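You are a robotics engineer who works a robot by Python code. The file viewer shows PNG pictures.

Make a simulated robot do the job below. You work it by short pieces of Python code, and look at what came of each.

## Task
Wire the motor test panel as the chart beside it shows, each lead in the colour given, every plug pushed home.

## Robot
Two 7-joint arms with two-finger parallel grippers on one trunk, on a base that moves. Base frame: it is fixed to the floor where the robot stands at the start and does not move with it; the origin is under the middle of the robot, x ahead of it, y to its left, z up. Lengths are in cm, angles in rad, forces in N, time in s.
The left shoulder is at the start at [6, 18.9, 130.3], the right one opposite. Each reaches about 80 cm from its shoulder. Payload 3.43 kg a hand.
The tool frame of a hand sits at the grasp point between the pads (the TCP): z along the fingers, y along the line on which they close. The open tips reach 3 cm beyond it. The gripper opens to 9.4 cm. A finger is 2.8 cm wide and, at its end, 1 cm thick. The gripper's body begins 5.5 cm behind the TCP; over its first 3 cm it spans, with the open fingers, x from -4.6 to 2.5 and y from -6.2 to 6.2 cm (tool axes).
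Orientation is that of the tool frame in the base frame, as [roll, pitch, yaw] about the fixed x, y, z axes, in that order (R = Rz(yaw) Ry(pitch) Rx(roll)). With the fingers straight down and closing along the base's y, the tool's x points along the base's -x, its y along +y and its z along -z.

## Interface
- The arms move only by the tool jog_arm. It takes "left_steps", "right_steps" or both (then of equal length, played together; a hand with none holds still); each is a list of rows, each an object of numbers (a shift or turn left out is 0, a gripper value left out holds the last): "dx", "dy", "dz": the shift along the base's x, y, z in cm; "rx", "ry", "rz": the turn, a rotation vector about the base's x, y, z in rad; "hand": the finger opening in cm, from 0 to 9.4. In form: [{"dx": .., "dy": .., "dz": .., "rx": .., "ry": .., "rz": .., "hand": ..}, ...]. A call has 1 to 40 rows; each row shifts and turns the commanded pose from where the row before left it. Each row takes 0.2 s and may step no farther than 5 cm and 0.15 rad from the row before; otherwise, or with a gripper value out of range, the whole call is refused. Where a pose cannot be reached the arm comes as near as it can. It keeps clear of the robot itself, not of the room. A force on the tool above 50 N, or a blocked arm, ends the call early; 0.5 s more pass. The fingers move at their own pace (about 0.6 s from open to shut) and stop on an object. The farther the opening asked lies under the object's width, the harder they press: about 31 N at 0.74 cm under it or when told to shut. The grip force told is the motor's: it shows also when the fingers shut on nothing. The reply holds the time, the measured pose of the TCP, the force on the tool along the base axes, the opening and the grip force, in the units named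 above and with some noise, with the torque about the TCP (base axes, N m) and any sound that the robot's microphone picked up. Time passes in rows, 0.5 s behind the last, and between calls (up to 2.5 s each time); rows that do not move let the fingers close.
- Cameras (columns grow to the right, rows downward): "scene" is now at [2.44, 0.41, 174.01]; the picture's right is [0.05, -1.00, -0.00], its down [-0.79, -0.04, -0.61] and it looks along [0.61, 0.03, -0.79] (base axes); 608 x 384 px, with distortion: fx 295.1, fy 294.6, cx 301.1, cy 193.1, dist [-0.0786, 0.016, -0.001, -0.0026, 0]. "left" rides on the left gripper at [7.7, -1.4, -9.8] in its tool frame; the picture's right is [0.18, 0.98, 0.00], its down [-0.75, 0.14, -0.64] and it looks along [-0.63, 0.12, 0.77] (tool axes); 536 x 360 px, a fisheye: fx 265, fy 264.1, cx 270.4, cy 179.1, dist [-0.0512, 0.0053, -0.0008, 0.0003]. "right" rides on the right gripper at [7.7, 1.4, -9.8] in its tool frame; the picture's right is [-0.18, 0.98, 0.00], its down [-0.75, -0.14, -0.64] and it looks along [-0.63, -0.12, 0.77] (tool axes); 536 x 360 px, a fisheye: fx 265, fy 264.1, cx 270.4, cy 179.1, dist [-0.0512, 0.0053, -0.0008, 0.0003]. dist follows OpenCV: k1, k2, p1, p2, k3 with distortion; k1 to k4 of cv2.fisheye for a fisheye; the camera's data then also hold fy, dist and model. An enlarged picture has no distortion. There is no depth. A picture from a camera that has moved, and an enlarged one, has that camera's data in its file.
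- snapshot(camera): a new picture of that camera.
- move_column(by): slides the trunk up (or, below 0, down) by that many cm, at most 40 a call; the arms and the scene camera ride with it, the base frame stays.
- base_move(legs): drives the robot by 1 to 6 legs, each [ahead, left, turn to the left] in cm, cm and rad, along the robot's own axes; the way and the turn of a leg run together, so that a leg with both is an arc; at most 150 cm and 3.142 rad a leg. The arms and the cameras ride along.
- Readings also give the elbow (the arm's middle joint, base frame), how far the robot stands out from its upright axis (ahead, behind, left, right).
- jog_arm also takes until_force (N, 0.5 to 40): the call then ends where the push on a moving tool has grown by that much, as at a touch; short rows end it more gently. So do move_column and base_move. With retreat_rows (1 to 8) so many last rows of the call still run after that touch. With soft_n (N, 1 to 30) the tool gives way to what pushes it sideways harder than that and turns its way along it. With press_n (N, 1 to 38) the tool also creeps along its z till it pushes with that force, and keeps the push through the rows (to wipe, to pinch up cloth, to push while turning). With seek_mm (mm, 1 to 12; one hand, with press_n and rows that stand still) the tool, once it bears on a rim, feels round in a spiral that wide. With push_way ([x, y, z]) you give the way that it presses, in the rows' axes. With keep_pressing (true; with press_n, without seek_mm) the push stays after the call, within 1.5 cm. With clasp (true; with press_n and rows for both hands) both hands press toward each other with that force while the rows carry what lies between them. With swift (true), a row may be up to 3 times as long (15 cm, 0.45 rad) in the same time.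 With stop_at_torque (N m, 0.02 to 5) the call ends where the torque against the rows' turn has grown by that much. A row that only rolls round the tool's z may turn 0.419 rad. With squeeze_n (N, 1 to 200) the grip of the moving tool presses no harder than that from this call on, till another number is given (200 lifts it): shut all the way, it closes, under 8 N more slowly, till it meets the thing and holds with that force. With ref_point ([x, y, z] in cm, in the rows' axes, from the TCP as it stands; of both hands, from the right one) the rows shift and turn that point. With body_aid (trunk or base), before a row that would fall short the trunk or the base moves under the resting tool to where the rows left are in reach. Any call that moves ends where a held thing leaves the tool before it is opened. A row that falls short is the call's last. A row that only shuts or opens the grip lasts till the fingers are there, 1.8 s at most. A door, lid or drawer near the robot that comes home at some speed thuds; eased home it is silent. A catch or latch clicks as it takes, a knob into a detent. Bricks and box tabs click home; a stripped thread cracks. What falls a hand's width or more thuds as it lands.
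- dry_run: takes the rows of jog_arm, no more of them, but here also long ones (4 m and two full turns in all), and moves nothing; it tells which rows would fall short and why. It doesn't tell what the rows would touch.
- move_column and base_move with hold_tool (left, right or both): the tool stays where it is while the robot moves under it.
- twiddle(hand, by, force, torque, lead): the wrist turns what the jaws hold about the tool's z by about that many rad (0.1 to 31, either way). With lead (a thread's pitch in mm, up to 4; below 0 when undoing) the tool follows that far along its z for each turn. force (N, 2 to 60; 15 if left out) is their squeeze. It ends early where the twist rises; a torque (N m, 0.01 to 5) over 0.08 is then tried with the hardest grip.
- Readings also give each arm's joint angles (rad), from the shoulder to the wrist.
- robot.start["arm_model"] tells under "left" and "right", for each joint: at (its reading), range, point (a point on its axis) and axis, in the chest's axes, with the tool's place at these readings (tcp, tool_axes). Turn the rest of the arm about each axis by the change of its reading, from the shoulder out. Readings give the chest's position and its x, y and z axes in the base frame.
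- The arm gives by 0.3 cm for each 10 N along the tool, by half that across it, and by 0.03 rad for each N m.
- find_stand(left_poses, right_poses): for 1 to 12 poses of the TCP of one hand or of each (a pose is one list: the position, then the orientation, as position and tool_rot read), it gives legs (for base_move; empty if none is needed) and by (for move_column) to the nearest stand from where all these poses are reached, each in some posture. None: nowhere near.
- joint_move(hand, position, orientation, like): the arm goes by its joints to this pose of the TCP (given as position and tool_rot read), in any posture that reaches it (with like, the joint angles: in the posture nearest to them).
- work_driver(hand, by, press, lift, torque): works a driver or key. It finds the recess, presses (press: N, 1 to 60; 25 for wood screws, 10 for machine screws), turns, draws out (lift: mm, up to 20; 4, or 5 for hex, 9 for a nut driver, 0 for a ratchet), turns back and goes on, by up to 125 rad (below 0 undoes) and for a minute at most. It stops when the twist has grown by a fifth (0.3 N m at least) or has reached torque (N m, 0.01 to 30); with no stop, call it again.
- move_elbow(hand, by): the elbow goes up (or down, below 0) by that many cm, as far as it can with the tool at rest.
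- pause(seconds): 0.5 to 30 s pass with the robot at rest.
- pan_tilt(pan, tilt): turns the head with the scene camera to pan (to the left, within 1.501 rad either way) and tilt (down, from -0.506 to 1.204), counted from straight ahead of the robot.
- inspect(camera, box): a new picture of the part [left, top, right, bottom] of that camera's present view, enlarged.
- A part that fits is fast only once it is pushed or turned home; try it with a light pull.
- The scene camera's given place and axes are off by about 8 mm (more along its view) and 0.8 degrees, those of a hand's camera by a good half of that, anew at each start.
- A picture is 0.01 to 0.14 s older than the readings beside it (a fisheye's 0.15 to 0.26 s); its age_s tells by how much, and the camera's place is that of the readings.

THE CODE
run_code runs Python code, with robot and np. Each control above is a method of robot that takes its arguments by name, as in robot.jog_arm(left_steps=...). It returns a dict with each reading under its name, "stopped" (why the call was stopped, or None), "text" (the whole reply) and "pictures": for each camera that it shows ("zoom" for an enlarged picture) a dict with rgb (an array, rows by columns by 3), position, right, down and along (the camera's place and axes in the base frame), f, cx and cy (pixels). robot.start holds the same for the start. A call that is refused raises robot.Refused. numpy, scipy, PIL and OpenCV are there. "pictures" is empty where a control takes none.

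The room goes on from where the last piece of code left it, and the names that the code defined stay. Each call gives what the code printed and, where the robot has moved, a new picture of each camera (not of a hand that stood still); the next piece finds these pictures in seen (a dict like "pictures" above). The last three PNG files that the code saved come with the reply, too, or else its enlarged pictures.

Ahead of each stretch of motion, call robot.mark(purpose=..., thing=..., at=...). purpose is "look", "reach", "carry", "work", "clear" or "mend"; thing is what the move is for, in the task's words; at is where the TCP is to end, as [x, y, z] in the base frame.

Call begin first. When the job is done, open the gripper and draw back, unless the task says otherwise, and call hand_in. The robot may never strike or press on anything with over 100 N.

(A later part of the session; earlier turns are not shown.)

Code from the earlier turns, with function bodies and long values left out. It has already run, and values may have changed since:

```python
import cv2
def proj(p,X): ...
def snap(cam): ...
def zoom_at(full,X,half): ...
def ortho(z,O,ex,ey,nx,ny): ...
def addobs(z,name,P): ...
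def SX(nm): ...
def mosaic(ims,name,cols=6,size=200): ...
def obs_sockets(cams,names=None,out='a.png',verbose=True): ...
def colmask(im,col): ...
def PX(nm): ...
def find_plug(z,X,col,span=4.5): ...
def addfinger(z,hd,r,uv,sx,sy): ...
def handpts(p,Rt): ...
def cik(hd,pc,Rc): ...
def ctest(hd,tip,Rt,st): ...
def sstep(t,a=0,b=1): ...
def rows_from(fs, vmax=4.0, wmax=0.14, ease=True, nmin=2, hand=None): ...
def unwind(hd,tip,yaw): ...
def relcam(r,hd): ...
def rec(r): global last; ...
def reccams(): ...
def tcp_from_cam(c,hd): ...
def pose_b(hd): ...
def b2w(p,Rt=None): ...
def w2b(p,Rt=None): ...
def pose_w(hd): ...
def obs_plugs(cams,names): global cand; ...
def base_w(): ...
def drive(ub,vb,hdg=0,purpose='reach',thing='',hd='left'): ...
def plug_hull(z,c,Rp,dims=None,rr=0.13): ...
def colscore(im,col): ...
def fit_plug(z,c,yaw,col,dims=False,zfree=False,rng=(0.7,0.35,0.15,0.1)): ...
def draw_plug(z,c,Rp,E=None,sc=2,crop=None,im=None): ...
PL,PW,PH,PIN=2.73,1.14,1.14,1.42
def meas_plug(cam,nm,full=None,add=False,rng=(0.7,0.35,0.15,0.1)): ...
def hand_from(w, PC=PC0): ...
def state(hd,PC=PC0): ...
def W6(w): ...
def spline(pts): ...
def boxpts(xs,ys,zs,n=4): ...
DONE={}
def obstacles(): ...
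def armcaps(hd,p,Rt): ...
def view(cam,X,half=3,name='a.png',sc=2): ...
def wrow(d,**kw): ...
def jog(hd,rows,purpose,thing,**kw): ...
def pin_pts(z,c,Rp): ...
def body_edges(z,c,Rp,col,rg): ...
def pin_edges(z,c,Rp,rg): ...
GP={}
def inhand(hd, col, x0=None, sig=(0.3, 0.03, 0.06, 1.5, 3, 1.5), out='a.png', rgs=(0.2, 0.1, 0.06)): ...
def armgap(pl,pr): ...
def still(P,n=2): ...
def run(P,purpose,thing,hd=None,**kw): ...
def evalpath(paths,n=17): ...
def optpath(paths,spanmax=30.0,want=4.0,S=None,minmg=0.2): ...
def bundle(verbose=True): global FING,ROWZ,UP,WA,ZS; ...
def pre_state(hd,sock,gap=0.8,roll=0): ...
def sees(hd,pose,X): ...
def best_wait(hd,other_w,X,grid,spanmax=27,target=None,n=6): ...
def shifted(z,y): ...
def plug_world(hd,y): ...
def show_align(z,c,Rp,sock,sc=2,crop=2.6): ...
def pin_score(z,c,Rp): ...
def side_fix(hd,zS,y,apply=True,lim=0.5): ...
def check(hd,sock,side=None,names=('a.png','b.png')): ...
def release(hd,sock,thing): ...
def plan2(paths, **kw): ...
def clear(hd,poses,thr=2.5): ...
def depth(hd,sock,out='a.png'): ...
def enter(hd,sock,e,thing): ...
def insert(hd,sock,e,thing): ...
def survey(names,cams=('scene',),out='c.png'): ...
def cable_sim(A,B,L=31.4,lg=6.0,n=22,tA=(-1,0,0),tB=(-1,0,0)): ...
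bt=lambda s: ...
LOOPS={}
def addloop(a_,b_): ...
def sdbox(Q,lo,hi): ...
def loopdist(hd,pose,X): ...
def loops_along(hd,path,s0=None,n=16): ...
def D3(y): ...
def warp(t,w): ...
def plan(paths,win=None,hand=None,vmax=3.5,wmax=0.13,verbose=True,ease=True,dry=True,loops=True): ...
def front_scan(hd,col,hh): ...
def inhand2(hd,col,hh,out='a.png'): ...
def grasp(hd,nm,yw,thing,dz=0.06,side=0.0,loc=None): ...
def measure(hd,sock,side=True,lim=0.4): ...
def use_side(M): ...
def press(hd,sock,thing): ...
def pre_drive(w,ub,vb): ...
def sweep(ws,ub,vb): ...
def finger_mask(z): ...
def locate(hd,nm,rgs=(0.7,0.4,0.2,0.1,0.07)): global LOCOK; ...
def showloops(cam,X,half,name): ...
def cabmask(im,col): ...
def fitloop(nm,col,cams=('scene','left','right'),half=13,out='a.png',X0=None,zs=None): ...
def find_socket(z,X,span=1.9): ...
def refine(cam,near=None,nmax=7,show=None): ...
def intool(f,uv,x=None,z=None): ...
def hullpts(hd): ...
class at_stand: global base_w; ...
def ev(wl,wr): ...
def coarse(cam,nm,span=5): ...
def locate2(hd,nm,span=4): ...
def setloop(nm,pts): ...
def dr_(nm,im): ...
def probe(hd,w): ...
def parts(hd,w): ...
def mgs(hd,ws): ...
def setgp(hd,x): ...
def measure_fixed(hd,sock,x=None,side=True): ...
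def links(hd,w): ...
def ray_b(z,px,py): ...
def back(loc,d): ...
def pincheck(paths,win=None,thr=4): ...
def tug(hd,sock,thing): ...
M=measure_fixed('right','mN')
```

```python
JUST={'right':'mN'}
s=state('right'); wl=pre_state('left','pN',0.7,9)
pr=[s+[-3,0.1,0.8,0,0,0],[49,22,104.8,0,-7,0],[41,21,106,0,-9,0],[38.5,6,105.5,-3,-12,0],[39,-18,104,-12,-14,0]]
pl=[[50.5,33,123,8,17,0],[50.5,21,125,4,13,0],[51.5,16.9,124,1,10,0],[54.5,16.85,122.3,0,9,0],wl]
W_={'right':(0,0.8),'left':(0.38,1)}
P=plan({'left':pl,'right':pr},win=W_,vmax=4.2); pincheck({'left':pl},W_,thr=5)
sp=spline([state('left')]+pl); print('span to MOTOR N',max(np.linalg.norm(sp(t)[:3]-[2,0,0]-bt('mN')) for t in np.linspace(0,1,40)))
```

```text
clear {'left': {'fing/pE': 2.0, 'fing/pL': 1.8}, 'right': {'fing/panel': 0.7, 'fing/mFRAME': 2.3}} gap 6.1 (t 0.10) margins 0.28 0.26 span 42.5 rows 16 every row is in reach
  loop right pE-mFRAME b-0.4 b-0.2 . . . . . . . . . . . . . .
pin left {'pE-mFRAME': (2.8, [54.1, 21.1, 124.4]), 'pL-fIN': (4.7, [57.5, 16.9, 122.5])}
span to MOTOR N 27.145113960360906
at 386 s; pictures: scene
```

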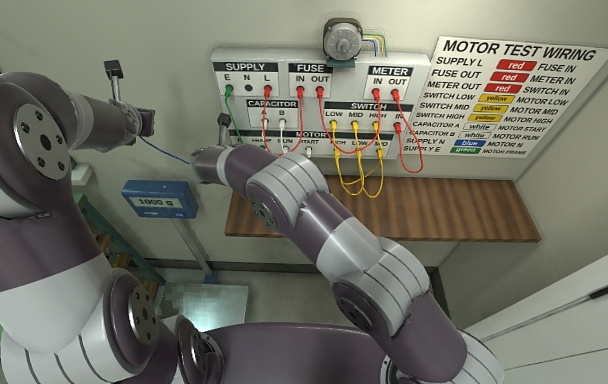

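```python
pr=[s+[-3,0,1.3,0,0,0],[49,21.8,106,0,-7,0],[41,21,107,0,-9,0],[38.5,6,105.5,-3,-12,0],[39,-18,104,-12,-14,0]]
P=plan({'left':pl,'right':pr},win=W_,vmax=4.2); assert P['ok']
release('right','mN','blue plug in MOTOR N')
P=plan({'left':pl,'right':pr},win=W_,vmax=4.2,verbose=False)
r=run(still(P,2),'carry','blue lead to SUPPLY N',hd='left'); JUST={}
M=measure_fixed('left','pN',side=False)
```

```text
clear {'left': {'fing/pE': 2.0, 'fing/pL': 1.8}, 'right': {'fing/panel': 0.7, 'fing/mFRAME': 2.3}} gap 5.9 (t 0.10) margins 0.28 0.26 span 42.5 rows 16 every row is in reach
  loop right pE-mFRAME b-0.4 b-0.4 . . . . . . . . . . . . . .
right state [ 58.64  21.31 102.27  -0.02  -7.13  -1.82] F [-0.15 -0.13  0.53] w 2.17 0.1 q [-0.83  1.04  0.08  1.07  1.87 -0.72  1.68]
left state [ 56.39  16.93 121.91   0.2    9.16  -0.5 ] F [ 0.3   0.02 -0.12] w 1.09 31.4 q [-0.18  0.28 -0.15  2.05  1.64 -0.26  1.49]
right state [ 38.56 -17.85 104.17 -11.85 -13.9   -0.35] F [ 0.09 -0.02  0.2 ] w 2.17 0.1 q [-0.33 -0.12  0.81  2.31  0.76 -0.86  2.72]
left refined ['pN', 'pL', 'pE', 'fIN', 'cB'] [0.02 0.14 0.04] rms 0.008
tip-socket [-0.66  0.21  0.17]
at 392 s; pictures: scene, right, left, a.png
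```

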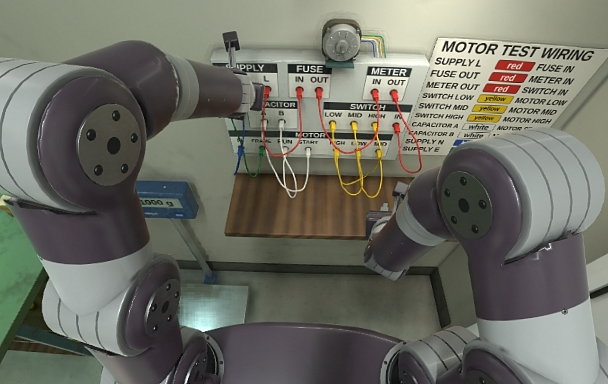

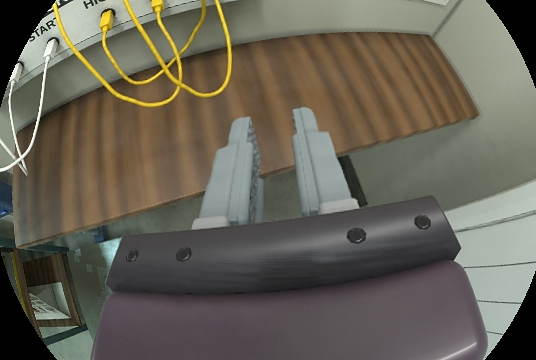

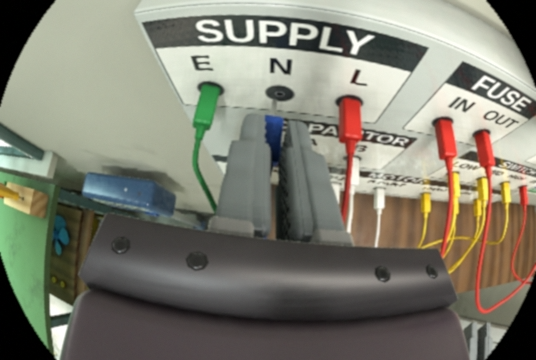

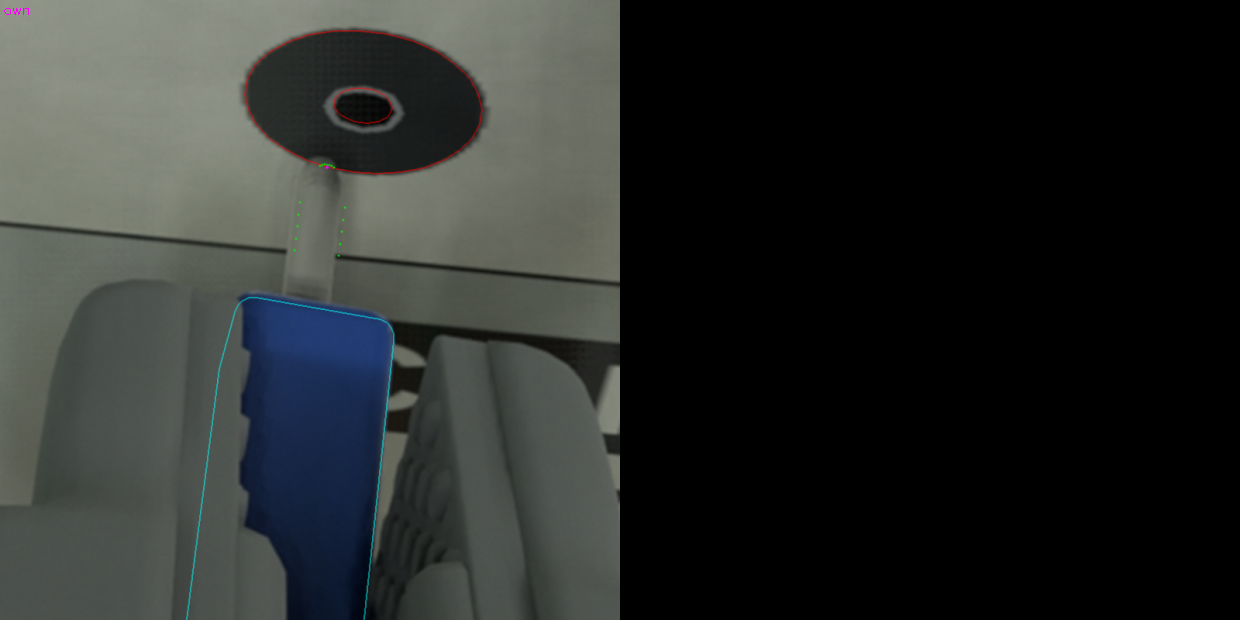

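```python
x0=GP['left']['x'].copy()
M=measure('left','pN',side=False)
```

```text
left refined ['pN', 'pL', 'pE', 'fIN', 'cB'] [0.02 0.14 0.04] rms 0.008
left in hand [ 0.55 -0.01 -0.04  0.12  1.7   0.38] tip off [0.55 0.01 0.04]
tip-socket [-0.63  0.23  0.23]
at 392 s; pictures: a.png
```

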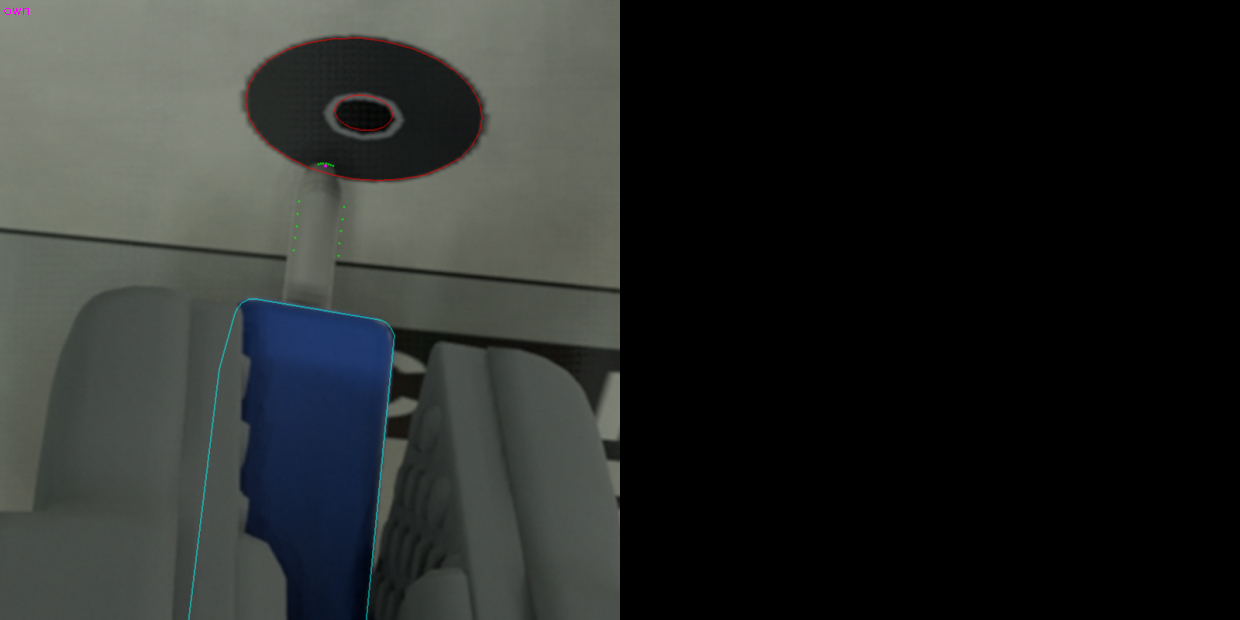

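```python
e=M['e']+[0,0.02,0.02]
r=jog('left',[wrow([0.3,-e[1],-e[2]]),dict(dx=0)],'work','blue plug in SUPPLY N')
M=measure_fixed('left','pN',side=False)
```

```text
left state [ 56.67  16.83 121.63   0.37   9.17  -0.5 ] F [0.22 0.35 0.1 ] w 1.09 30.6 q [-0.19  0.29 -0.14  2.04  1.62 -0.26  1.52]
left refined ['pN', 'pL', 'pE', 'fIN', 'cB'] [-0.01  0.2   0.06] rms 0.008
tip-socket [-0.39  0.2  -0.04]
at 393 s; pictures: scene, a.png
```

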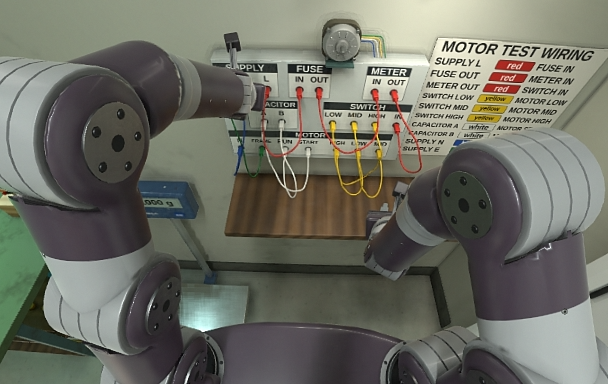

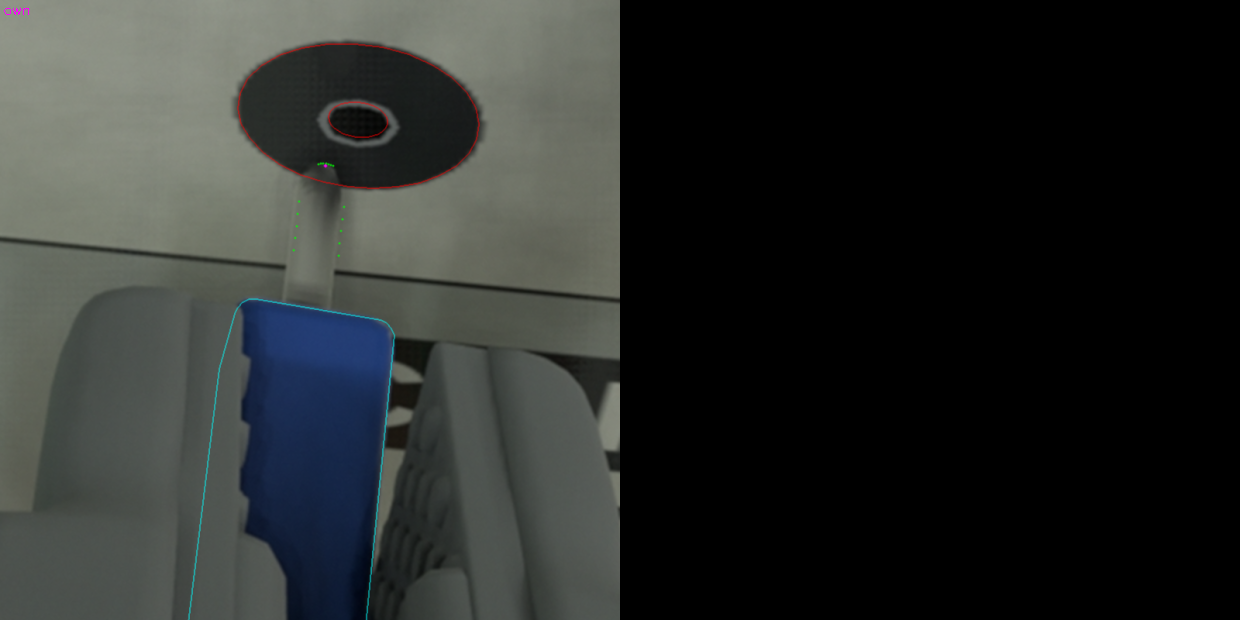

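```python
ok=insert('left','pN',np.array([M['e'][0],0.16,0.0]),'blue plug in SUPPLY N')
```

```text
left state [ 57.48  16.53 121.62   0.2    9.04  -0.38] F [-2.59 -0.51  0.8 ] w 1.09 30.5 q [-0.19  0.33 -0.15  2.    1.66 -0.26  1.47]
left refined ['pN', 'pL', 'pE', 'fIN', 'fOUT'] [-0.09  0.27  0.08] rms 0.006
tip-socket [ 0.34 -0.03 -0.03]
left state [ 58.42  16.53 121.76   0.47   9.26  -0.99] F [-8.25  0.21  1.4 ] w 1.09 31.1 q [-0.18  0.36 -0.16  1.96  1.77 -0.27  1.35]
STOPPED stopped in row 12 (left hand): the force on the tool changed by as much as was asked; the commanded pose now lies on the row's line, as far along as the tool got
['heard: snap', "stopped in row 12 (left hand): the force on the tool changed by as much as was asked; the commanded pose now lies on the row's line, as far along as the tool got"]
left state [ 58.27  16.67 121.81   0.63   9.38  -0.28] F [1.02 2.06 2.8 ] w 1.09 31.1 q [-0.19  0.35 -0.15  1.97  1.69 -0.27  1.44]
left refined ['pN', 'pL', 'pE', 'fIN', 'fOUT'] [ 0.18  0.11 -0.1 ] rms 0.006
tip-socket [ 1.4  -0.02 -0.  ]
HOME
at 399 s; pictures: scene, left, a.png
```

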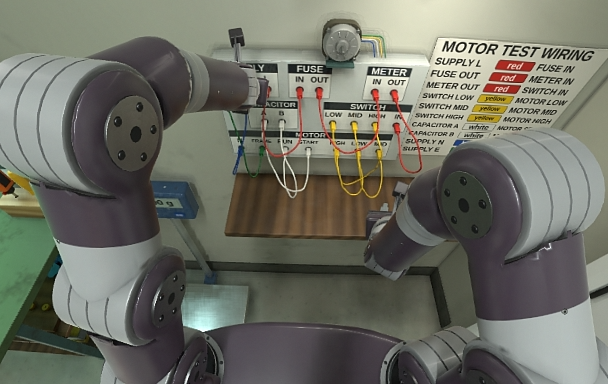

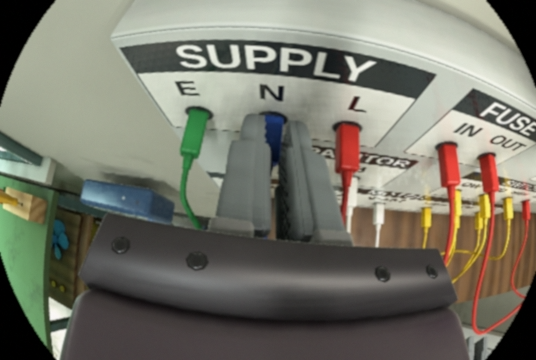

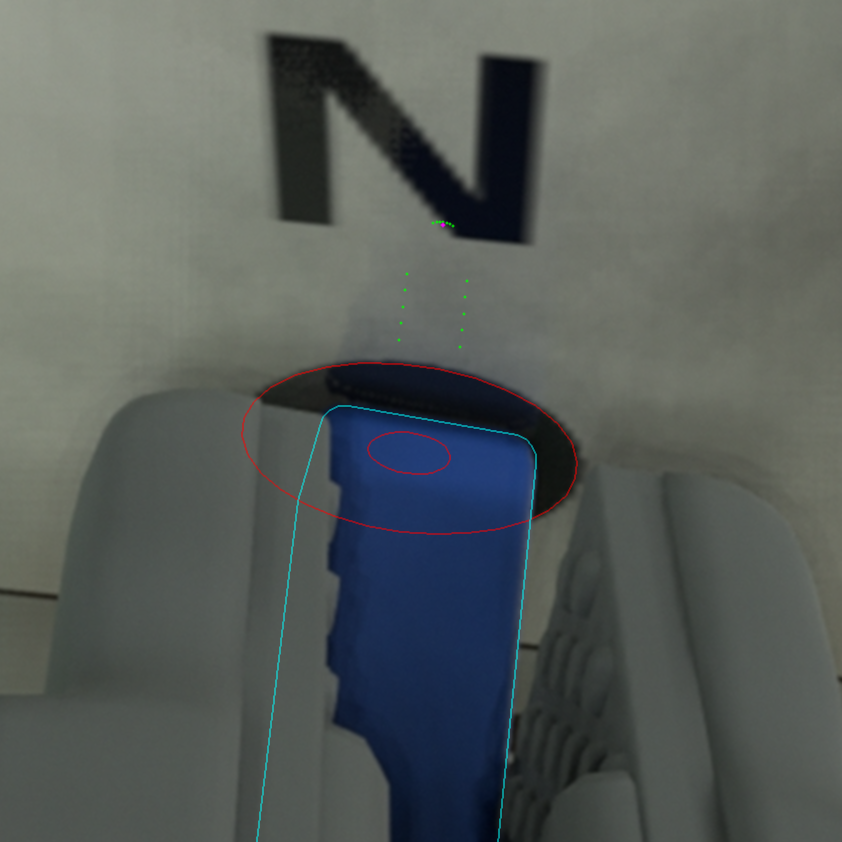

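```python
r=jog('left',[wrow([-0.08,0,0]),dict(dx=0),dict(dx=0)],'work','blue plug in SUPPLY N',until_force=3.5)
e=depth('left','pN')
setloop('pN-mN',np.array([[56.7,16.84,121.74],[53.7,17,121],[51,17.6,119.3],[48.8,18.4,116.8],[47.3,19.3,113.8],[46.7,20.1,110.6],[47.2,20.8,107.4],[48.8,21.2,104.8],[51.3,21.35,103.1],[54,21.36,102.5],[56.7,21.36,102.45]]))
JUST={'left':'pN'}
s=state('left')
for end in ([41,33,118,12,20,0],[40,35,114,16,20,0],[42,36,120,14,20,0]):
    pl=[s+[-2.6,0,1.8,0,0,0],[50.5,17.5,126,2,12,0],[45,25,124.5,8,18,0],end]
    P=plan({'left':pl},hand={'left':(0.6,6.0)},vmax=4); ps=hand_from(W6(end))
    print({nm:round(float(min(loopdist('left',ps,X).values())),1) for nm,X in LOOPS.items() if nm[0] in 'pc'},[k for k in DONE if sees('left',ps,SX(k)-[1,0,0])[0]])
ps=hand_from(state('right')); print({nm:round(float(min(loopdist('right',ps,X).values())),1) for nm,X in LOOPS.items()})
```

```text
left state [ 58.44  16.57 121.69   0.52   9.43  -0.08] F [2.76 0.89 2.59] w 1.09 31.4 q [-0.19  0.35 -0.15  1.97  1.66 -0.27  1.47]
STOPPED stopped in row 3 (left hand): the force on the tool changed by as much as was asked; the commanded pose now lies on the row's line, as far along as the tool got
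["stopped in row 3 (left hand): the force on the tool changed by as much as was asked; the commanded pose now lies on the row's line, as far along as the tool got"]
left refined ['pN', 'pL', 'pE', 'fIN', 'fOUT'] [0.01 0.22 0.01] rms 0.007
tip-socket [ 1.39 -0.03  0.  ]
clear {'left': {'fing/panel': 0.9, 'fing/pE': 1.5, 'fing/pL': 0.7}} gap 21.4 (t 0.43) margins 0.09 0.25 span 51.8 rows 9 every row is in reach
  loop left pN-mN f0.3 f0.2 . . . . . . . . . . . . . .
{'pE-mFRAME': 14.0, 'cB-mRUN': 25.0, 'cA-mSTART': 21.4, 'pL-fIN': 16.9, 'pN-mN': 13.1} ['mFRAME', 'mRUN', 'mSTART', 'cA', 'mN']
clear {'left': {'fing/panel': 0.9, 'fing/pE': 1.5, 'fing/pL': 0.7}} gap 21.4 (t 0.43) margins 0.11 0.25 span 52.7 rows 10 every row is in reach
  loop left pN-mN f0.3 f0.2 . . . . . . . . . . . . . .
{'pE-mFRAME': 15.7, 'cB-mRUN': 24.9, 'cA-mSTART': 22.0, 'pL-fIN': 17.6, 'pN-mN': 13.8} ['mFRAME', 'mRUN', 'mN']
clear {'left': {'fing/panel': 0.9, 'fing/pE': 1.5, 'fing/pL': 0.7}} gap 21.4 (t 0.43) margins 0.12 0.25 span 55.3 rows 9 every row is in reach
  loop left pN-mN f0.3 f0.2 . . . . . . . . . . . . . .
{'pE-mFRAME': 16.0, 'cB-mRUN': 27.5, 'cA-mSTART': 24.3, 'pL-fIN': 19.3, 'pN-mN': 16.1} ['mFRAME', 'mRUN', 'mSTART', 'cA', 'mN']
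{'pE-mFRAME': 30.0, 'sHIGH-mHIGH': 11.7, 'sLOW-mLOW': 12.7, 'sMID-mMID': 9.6, 'cB-mRUN': 22.1, 'cA-mSTART': 20.9, 'pL-fIN': 20.2, 'tOUT-sIN': 7.9, 'fOUT-tIN': 12.0, 'pN-mN': 32.1}
at 400 s; pictures: scene, a.png
```

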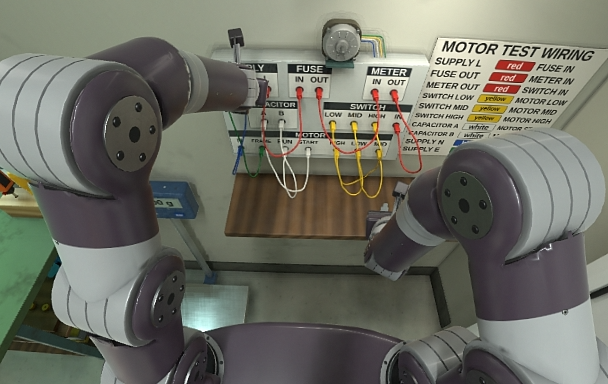

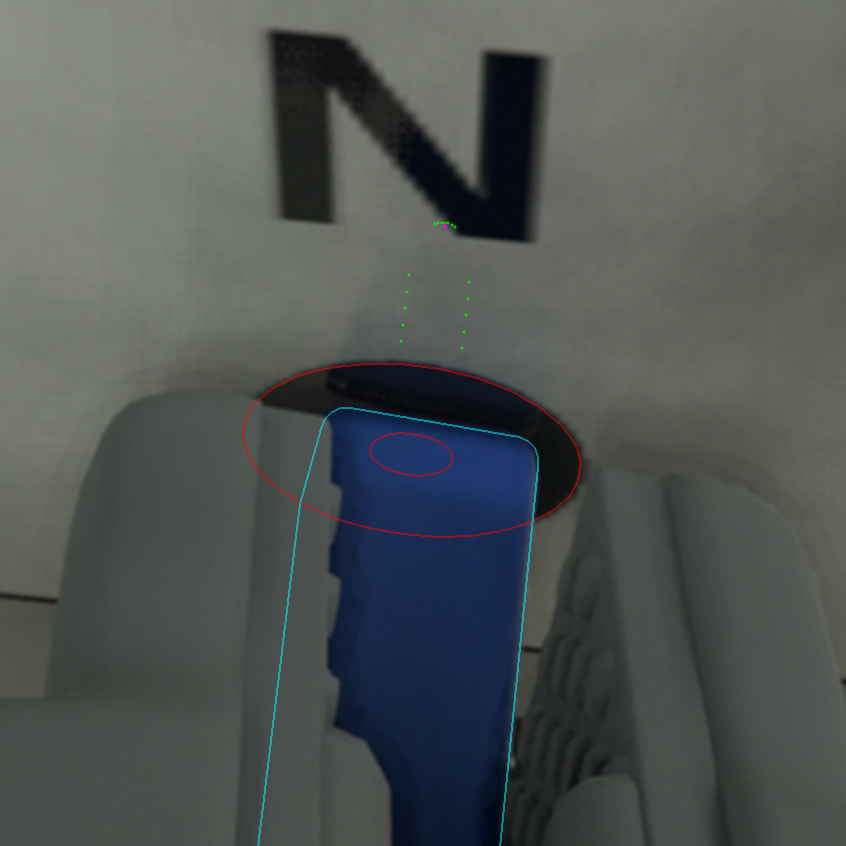

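```python
pl=[s+[-2.6,0,1.8,0,0,0],[50.5,17.5,126,2,12,0],[46,25,124.5,8,18,0],[42.5,35,120,12,21,0]]
pr=[[35.5,-22,101,-24,-14,0]]
P=plan({'left':pl,'right':pr},hand={'left':(0.6,6.0),'right':(0.3,6.0)},vmax=4)
assert P['ok']
release('left','pN','blue plug in SUPPLY N')
P=plan({'left':pl,'right':pr},hand={'left':(0.6,6.0),'right':(0.3,6.0)},vmax=4,verbose=False)
r=run(P,'clear','blue plug in SUPPLY N',hd='left'); JUST={}
view('scene',np.array([55,0,111.]),20,'a.png')
print(len(DONE),DONE)
```

```text
clear {'left': {'fing/panel': 0.9, 'fing/pE': 1.5, 'fing/pL': 0.7}, 'right': {}} gap 21.2 (t 0.43) margins 0.14 0.20 span 59.1 rows 9 every row is in reach
  loop left pN-mN f0.3 f0.2 . . . . . . . . . . . . . .
left state [ 58.37  16.56 121.68   0.51   9.43  -0.16] F [0.3  0.1  0.06] w 2.17 0.0 q [-0.19  0.35 -0.15  1.97  1.66 -0.27  1.46]
left state [ 42.51  35.25 119.9   11.9   21.14   0.01] F [ 0.16  0.16 -0.4 ] w 6.01 0.0 q [ 0.24 -0.18  0.16  2.39  0.74 -0.29  2.11]
right state [ 35.53 -21.95 101.1  -24.07 -13.7    0.09] F [ 0.13 -0.25  0.1 ] w 5.98 0.0 q [-0.32 -0.05  0.93  2.27  0.89 -0.98  2.85]
20 {'mFRAME': 'g', 'pE': 'g', 'mHIGH': 'y', 'sHIGH': 'y', 'mLOW': 'y', 'sLOW': 'y', 'mMID': 'y', 'sMID': 'y', 'mRUN': 'w', 'cB': 'w', 'mSTART': 'w', 'cA': 'w', 'pL': 'r', 'fIN': 'r', 'sIN': 'r', 'tOUT': 'r', 'tIN': 'r', 'fOUT': 'r', 'mN': 'b', 'pN': 'b'}
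at 404 s; pictures: scene, right, left, a.png
```

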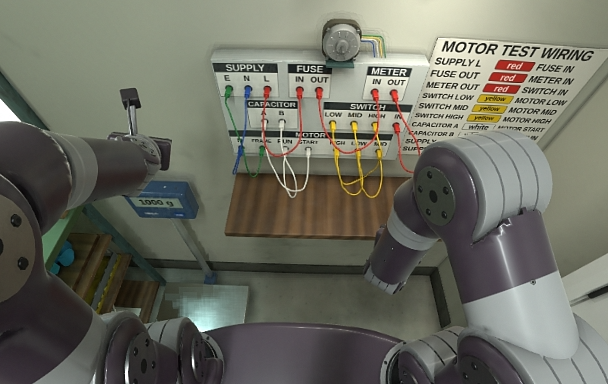

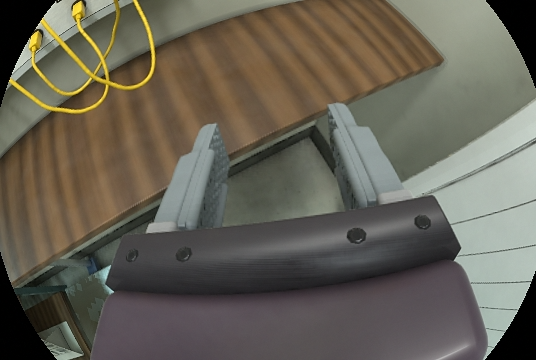

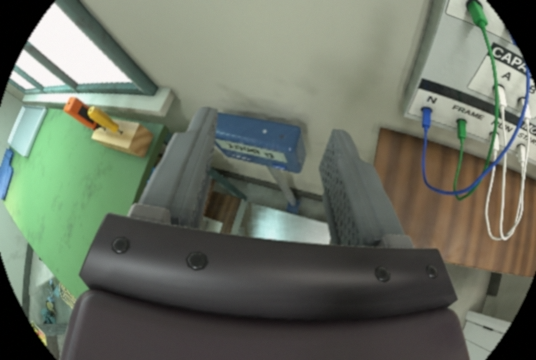

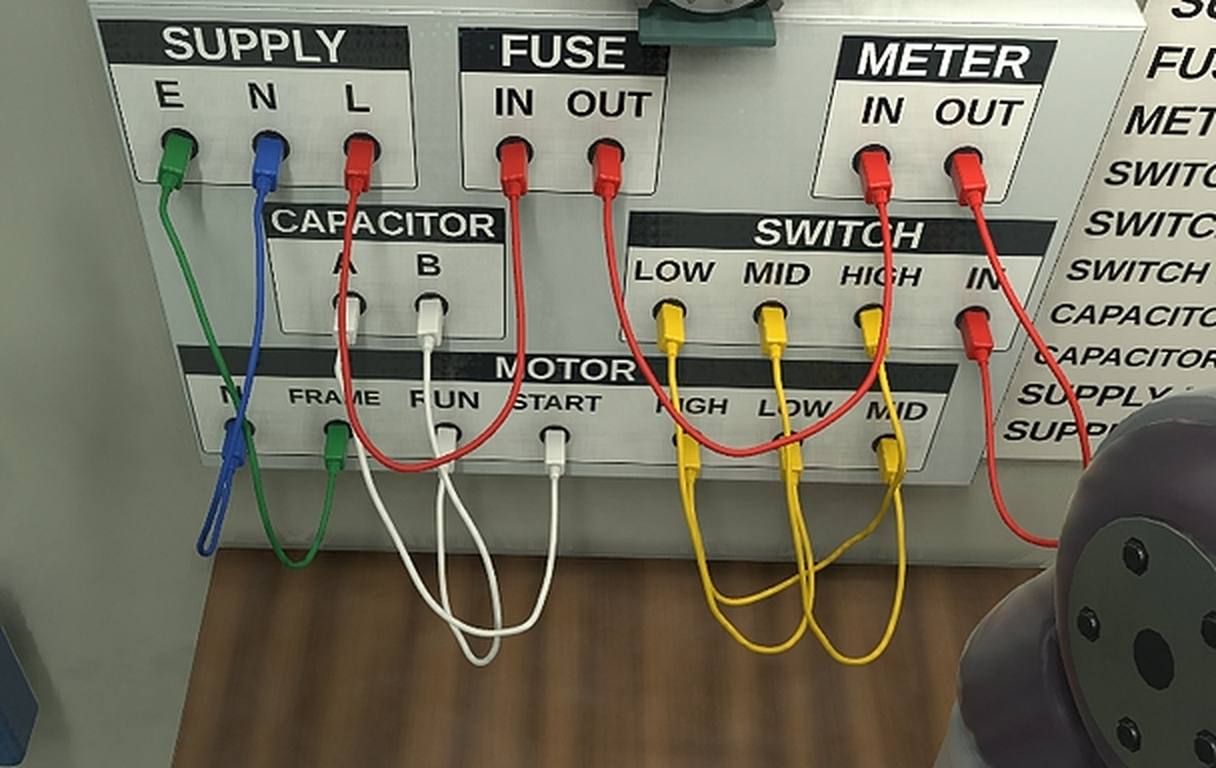

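```python
full=snap('scene'); ims=[]
for k in DONE:
    c=SX(k)-[PL/2,0,0]; z=zoom_at(full,c,2.2)
    im=cv2.resize(z['rgb'],None,fx=3,fy=3,interpolation=cv2.INTER_CUBIC)
    uv,H=plug_hull(z,c,np.eye(3)); cv2.polylines(im,[((uv[H.vertices]+0.5)*3).astype(np.int32)],True,(255,0,255),2)
    a=np.linspace(0,2*np.pi,50); ring=SX(k)+0.85*np.c_[0*a,np.cos(a),np.sin(a)]; cv2.polylines(im,[((proj(z,ring)+0.5)*3).astype(np.int32)],True,(0,255,255),2)
    cc=(proj(z,c[None])[0]*3).astype(int); ppc=z['f']/np.linalg.norm(c-z['position'])*3; h=int(2.3*ppc)
    ims.append((k,im[max(cc[1]-h,0):cc[1]+h,max(cc[0]-h,0):cc[0]+h]))
mosaic(ims[:10],'a.png',cols=5,size=260); mosaic(ims[10:],'b.png',cols=5,size=260)
view('left',np.array([57,14,108.]),9,'c.png')
```

```text
at 404 s; pictures: a.png, b.png, c.png
```

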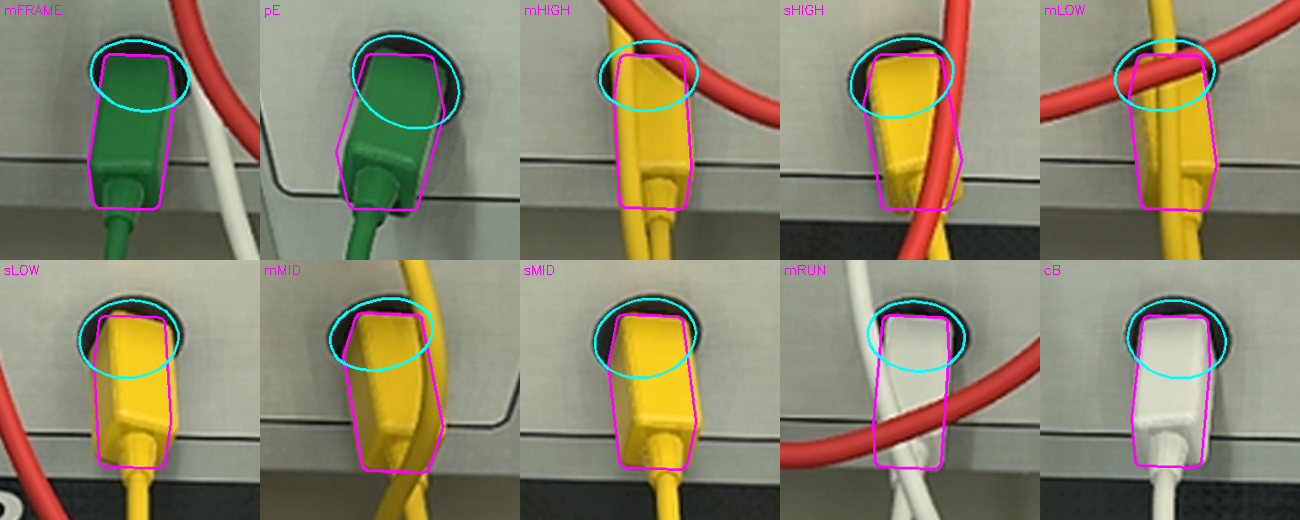

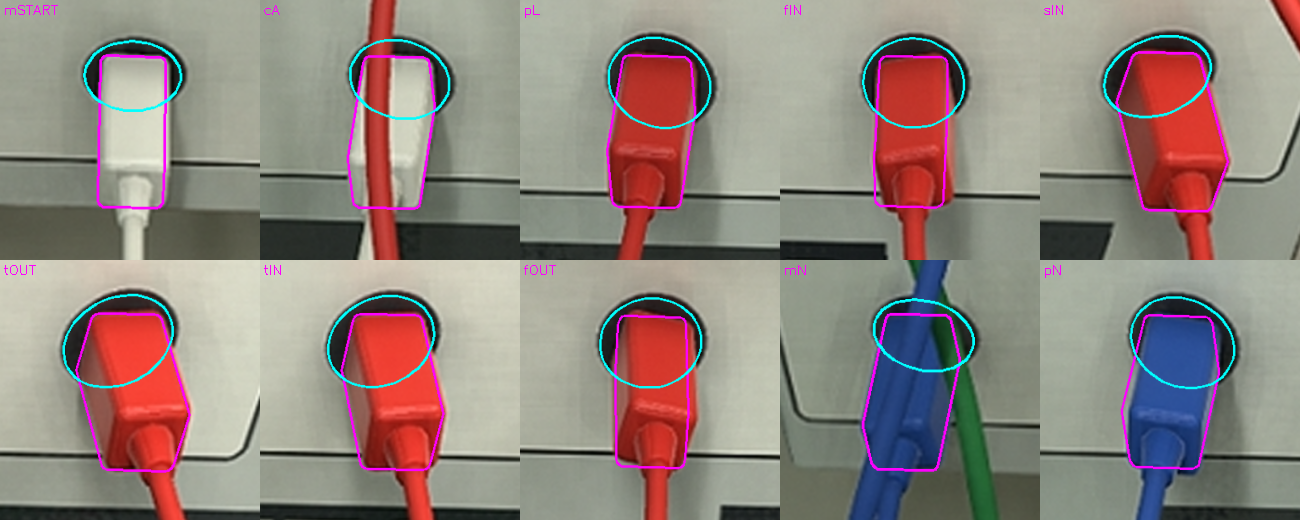

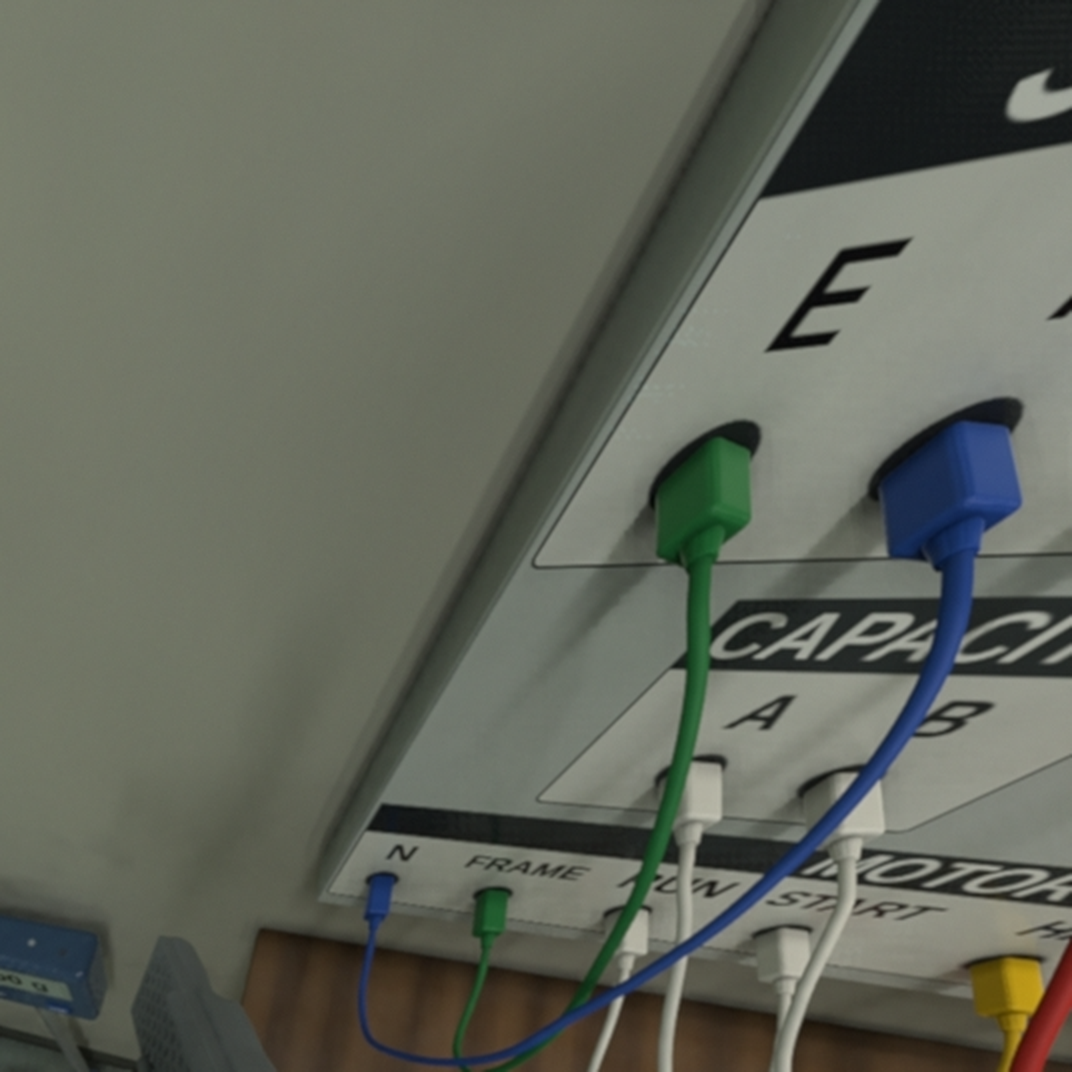

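Request:
hand_in()

```text
Handed in.
```

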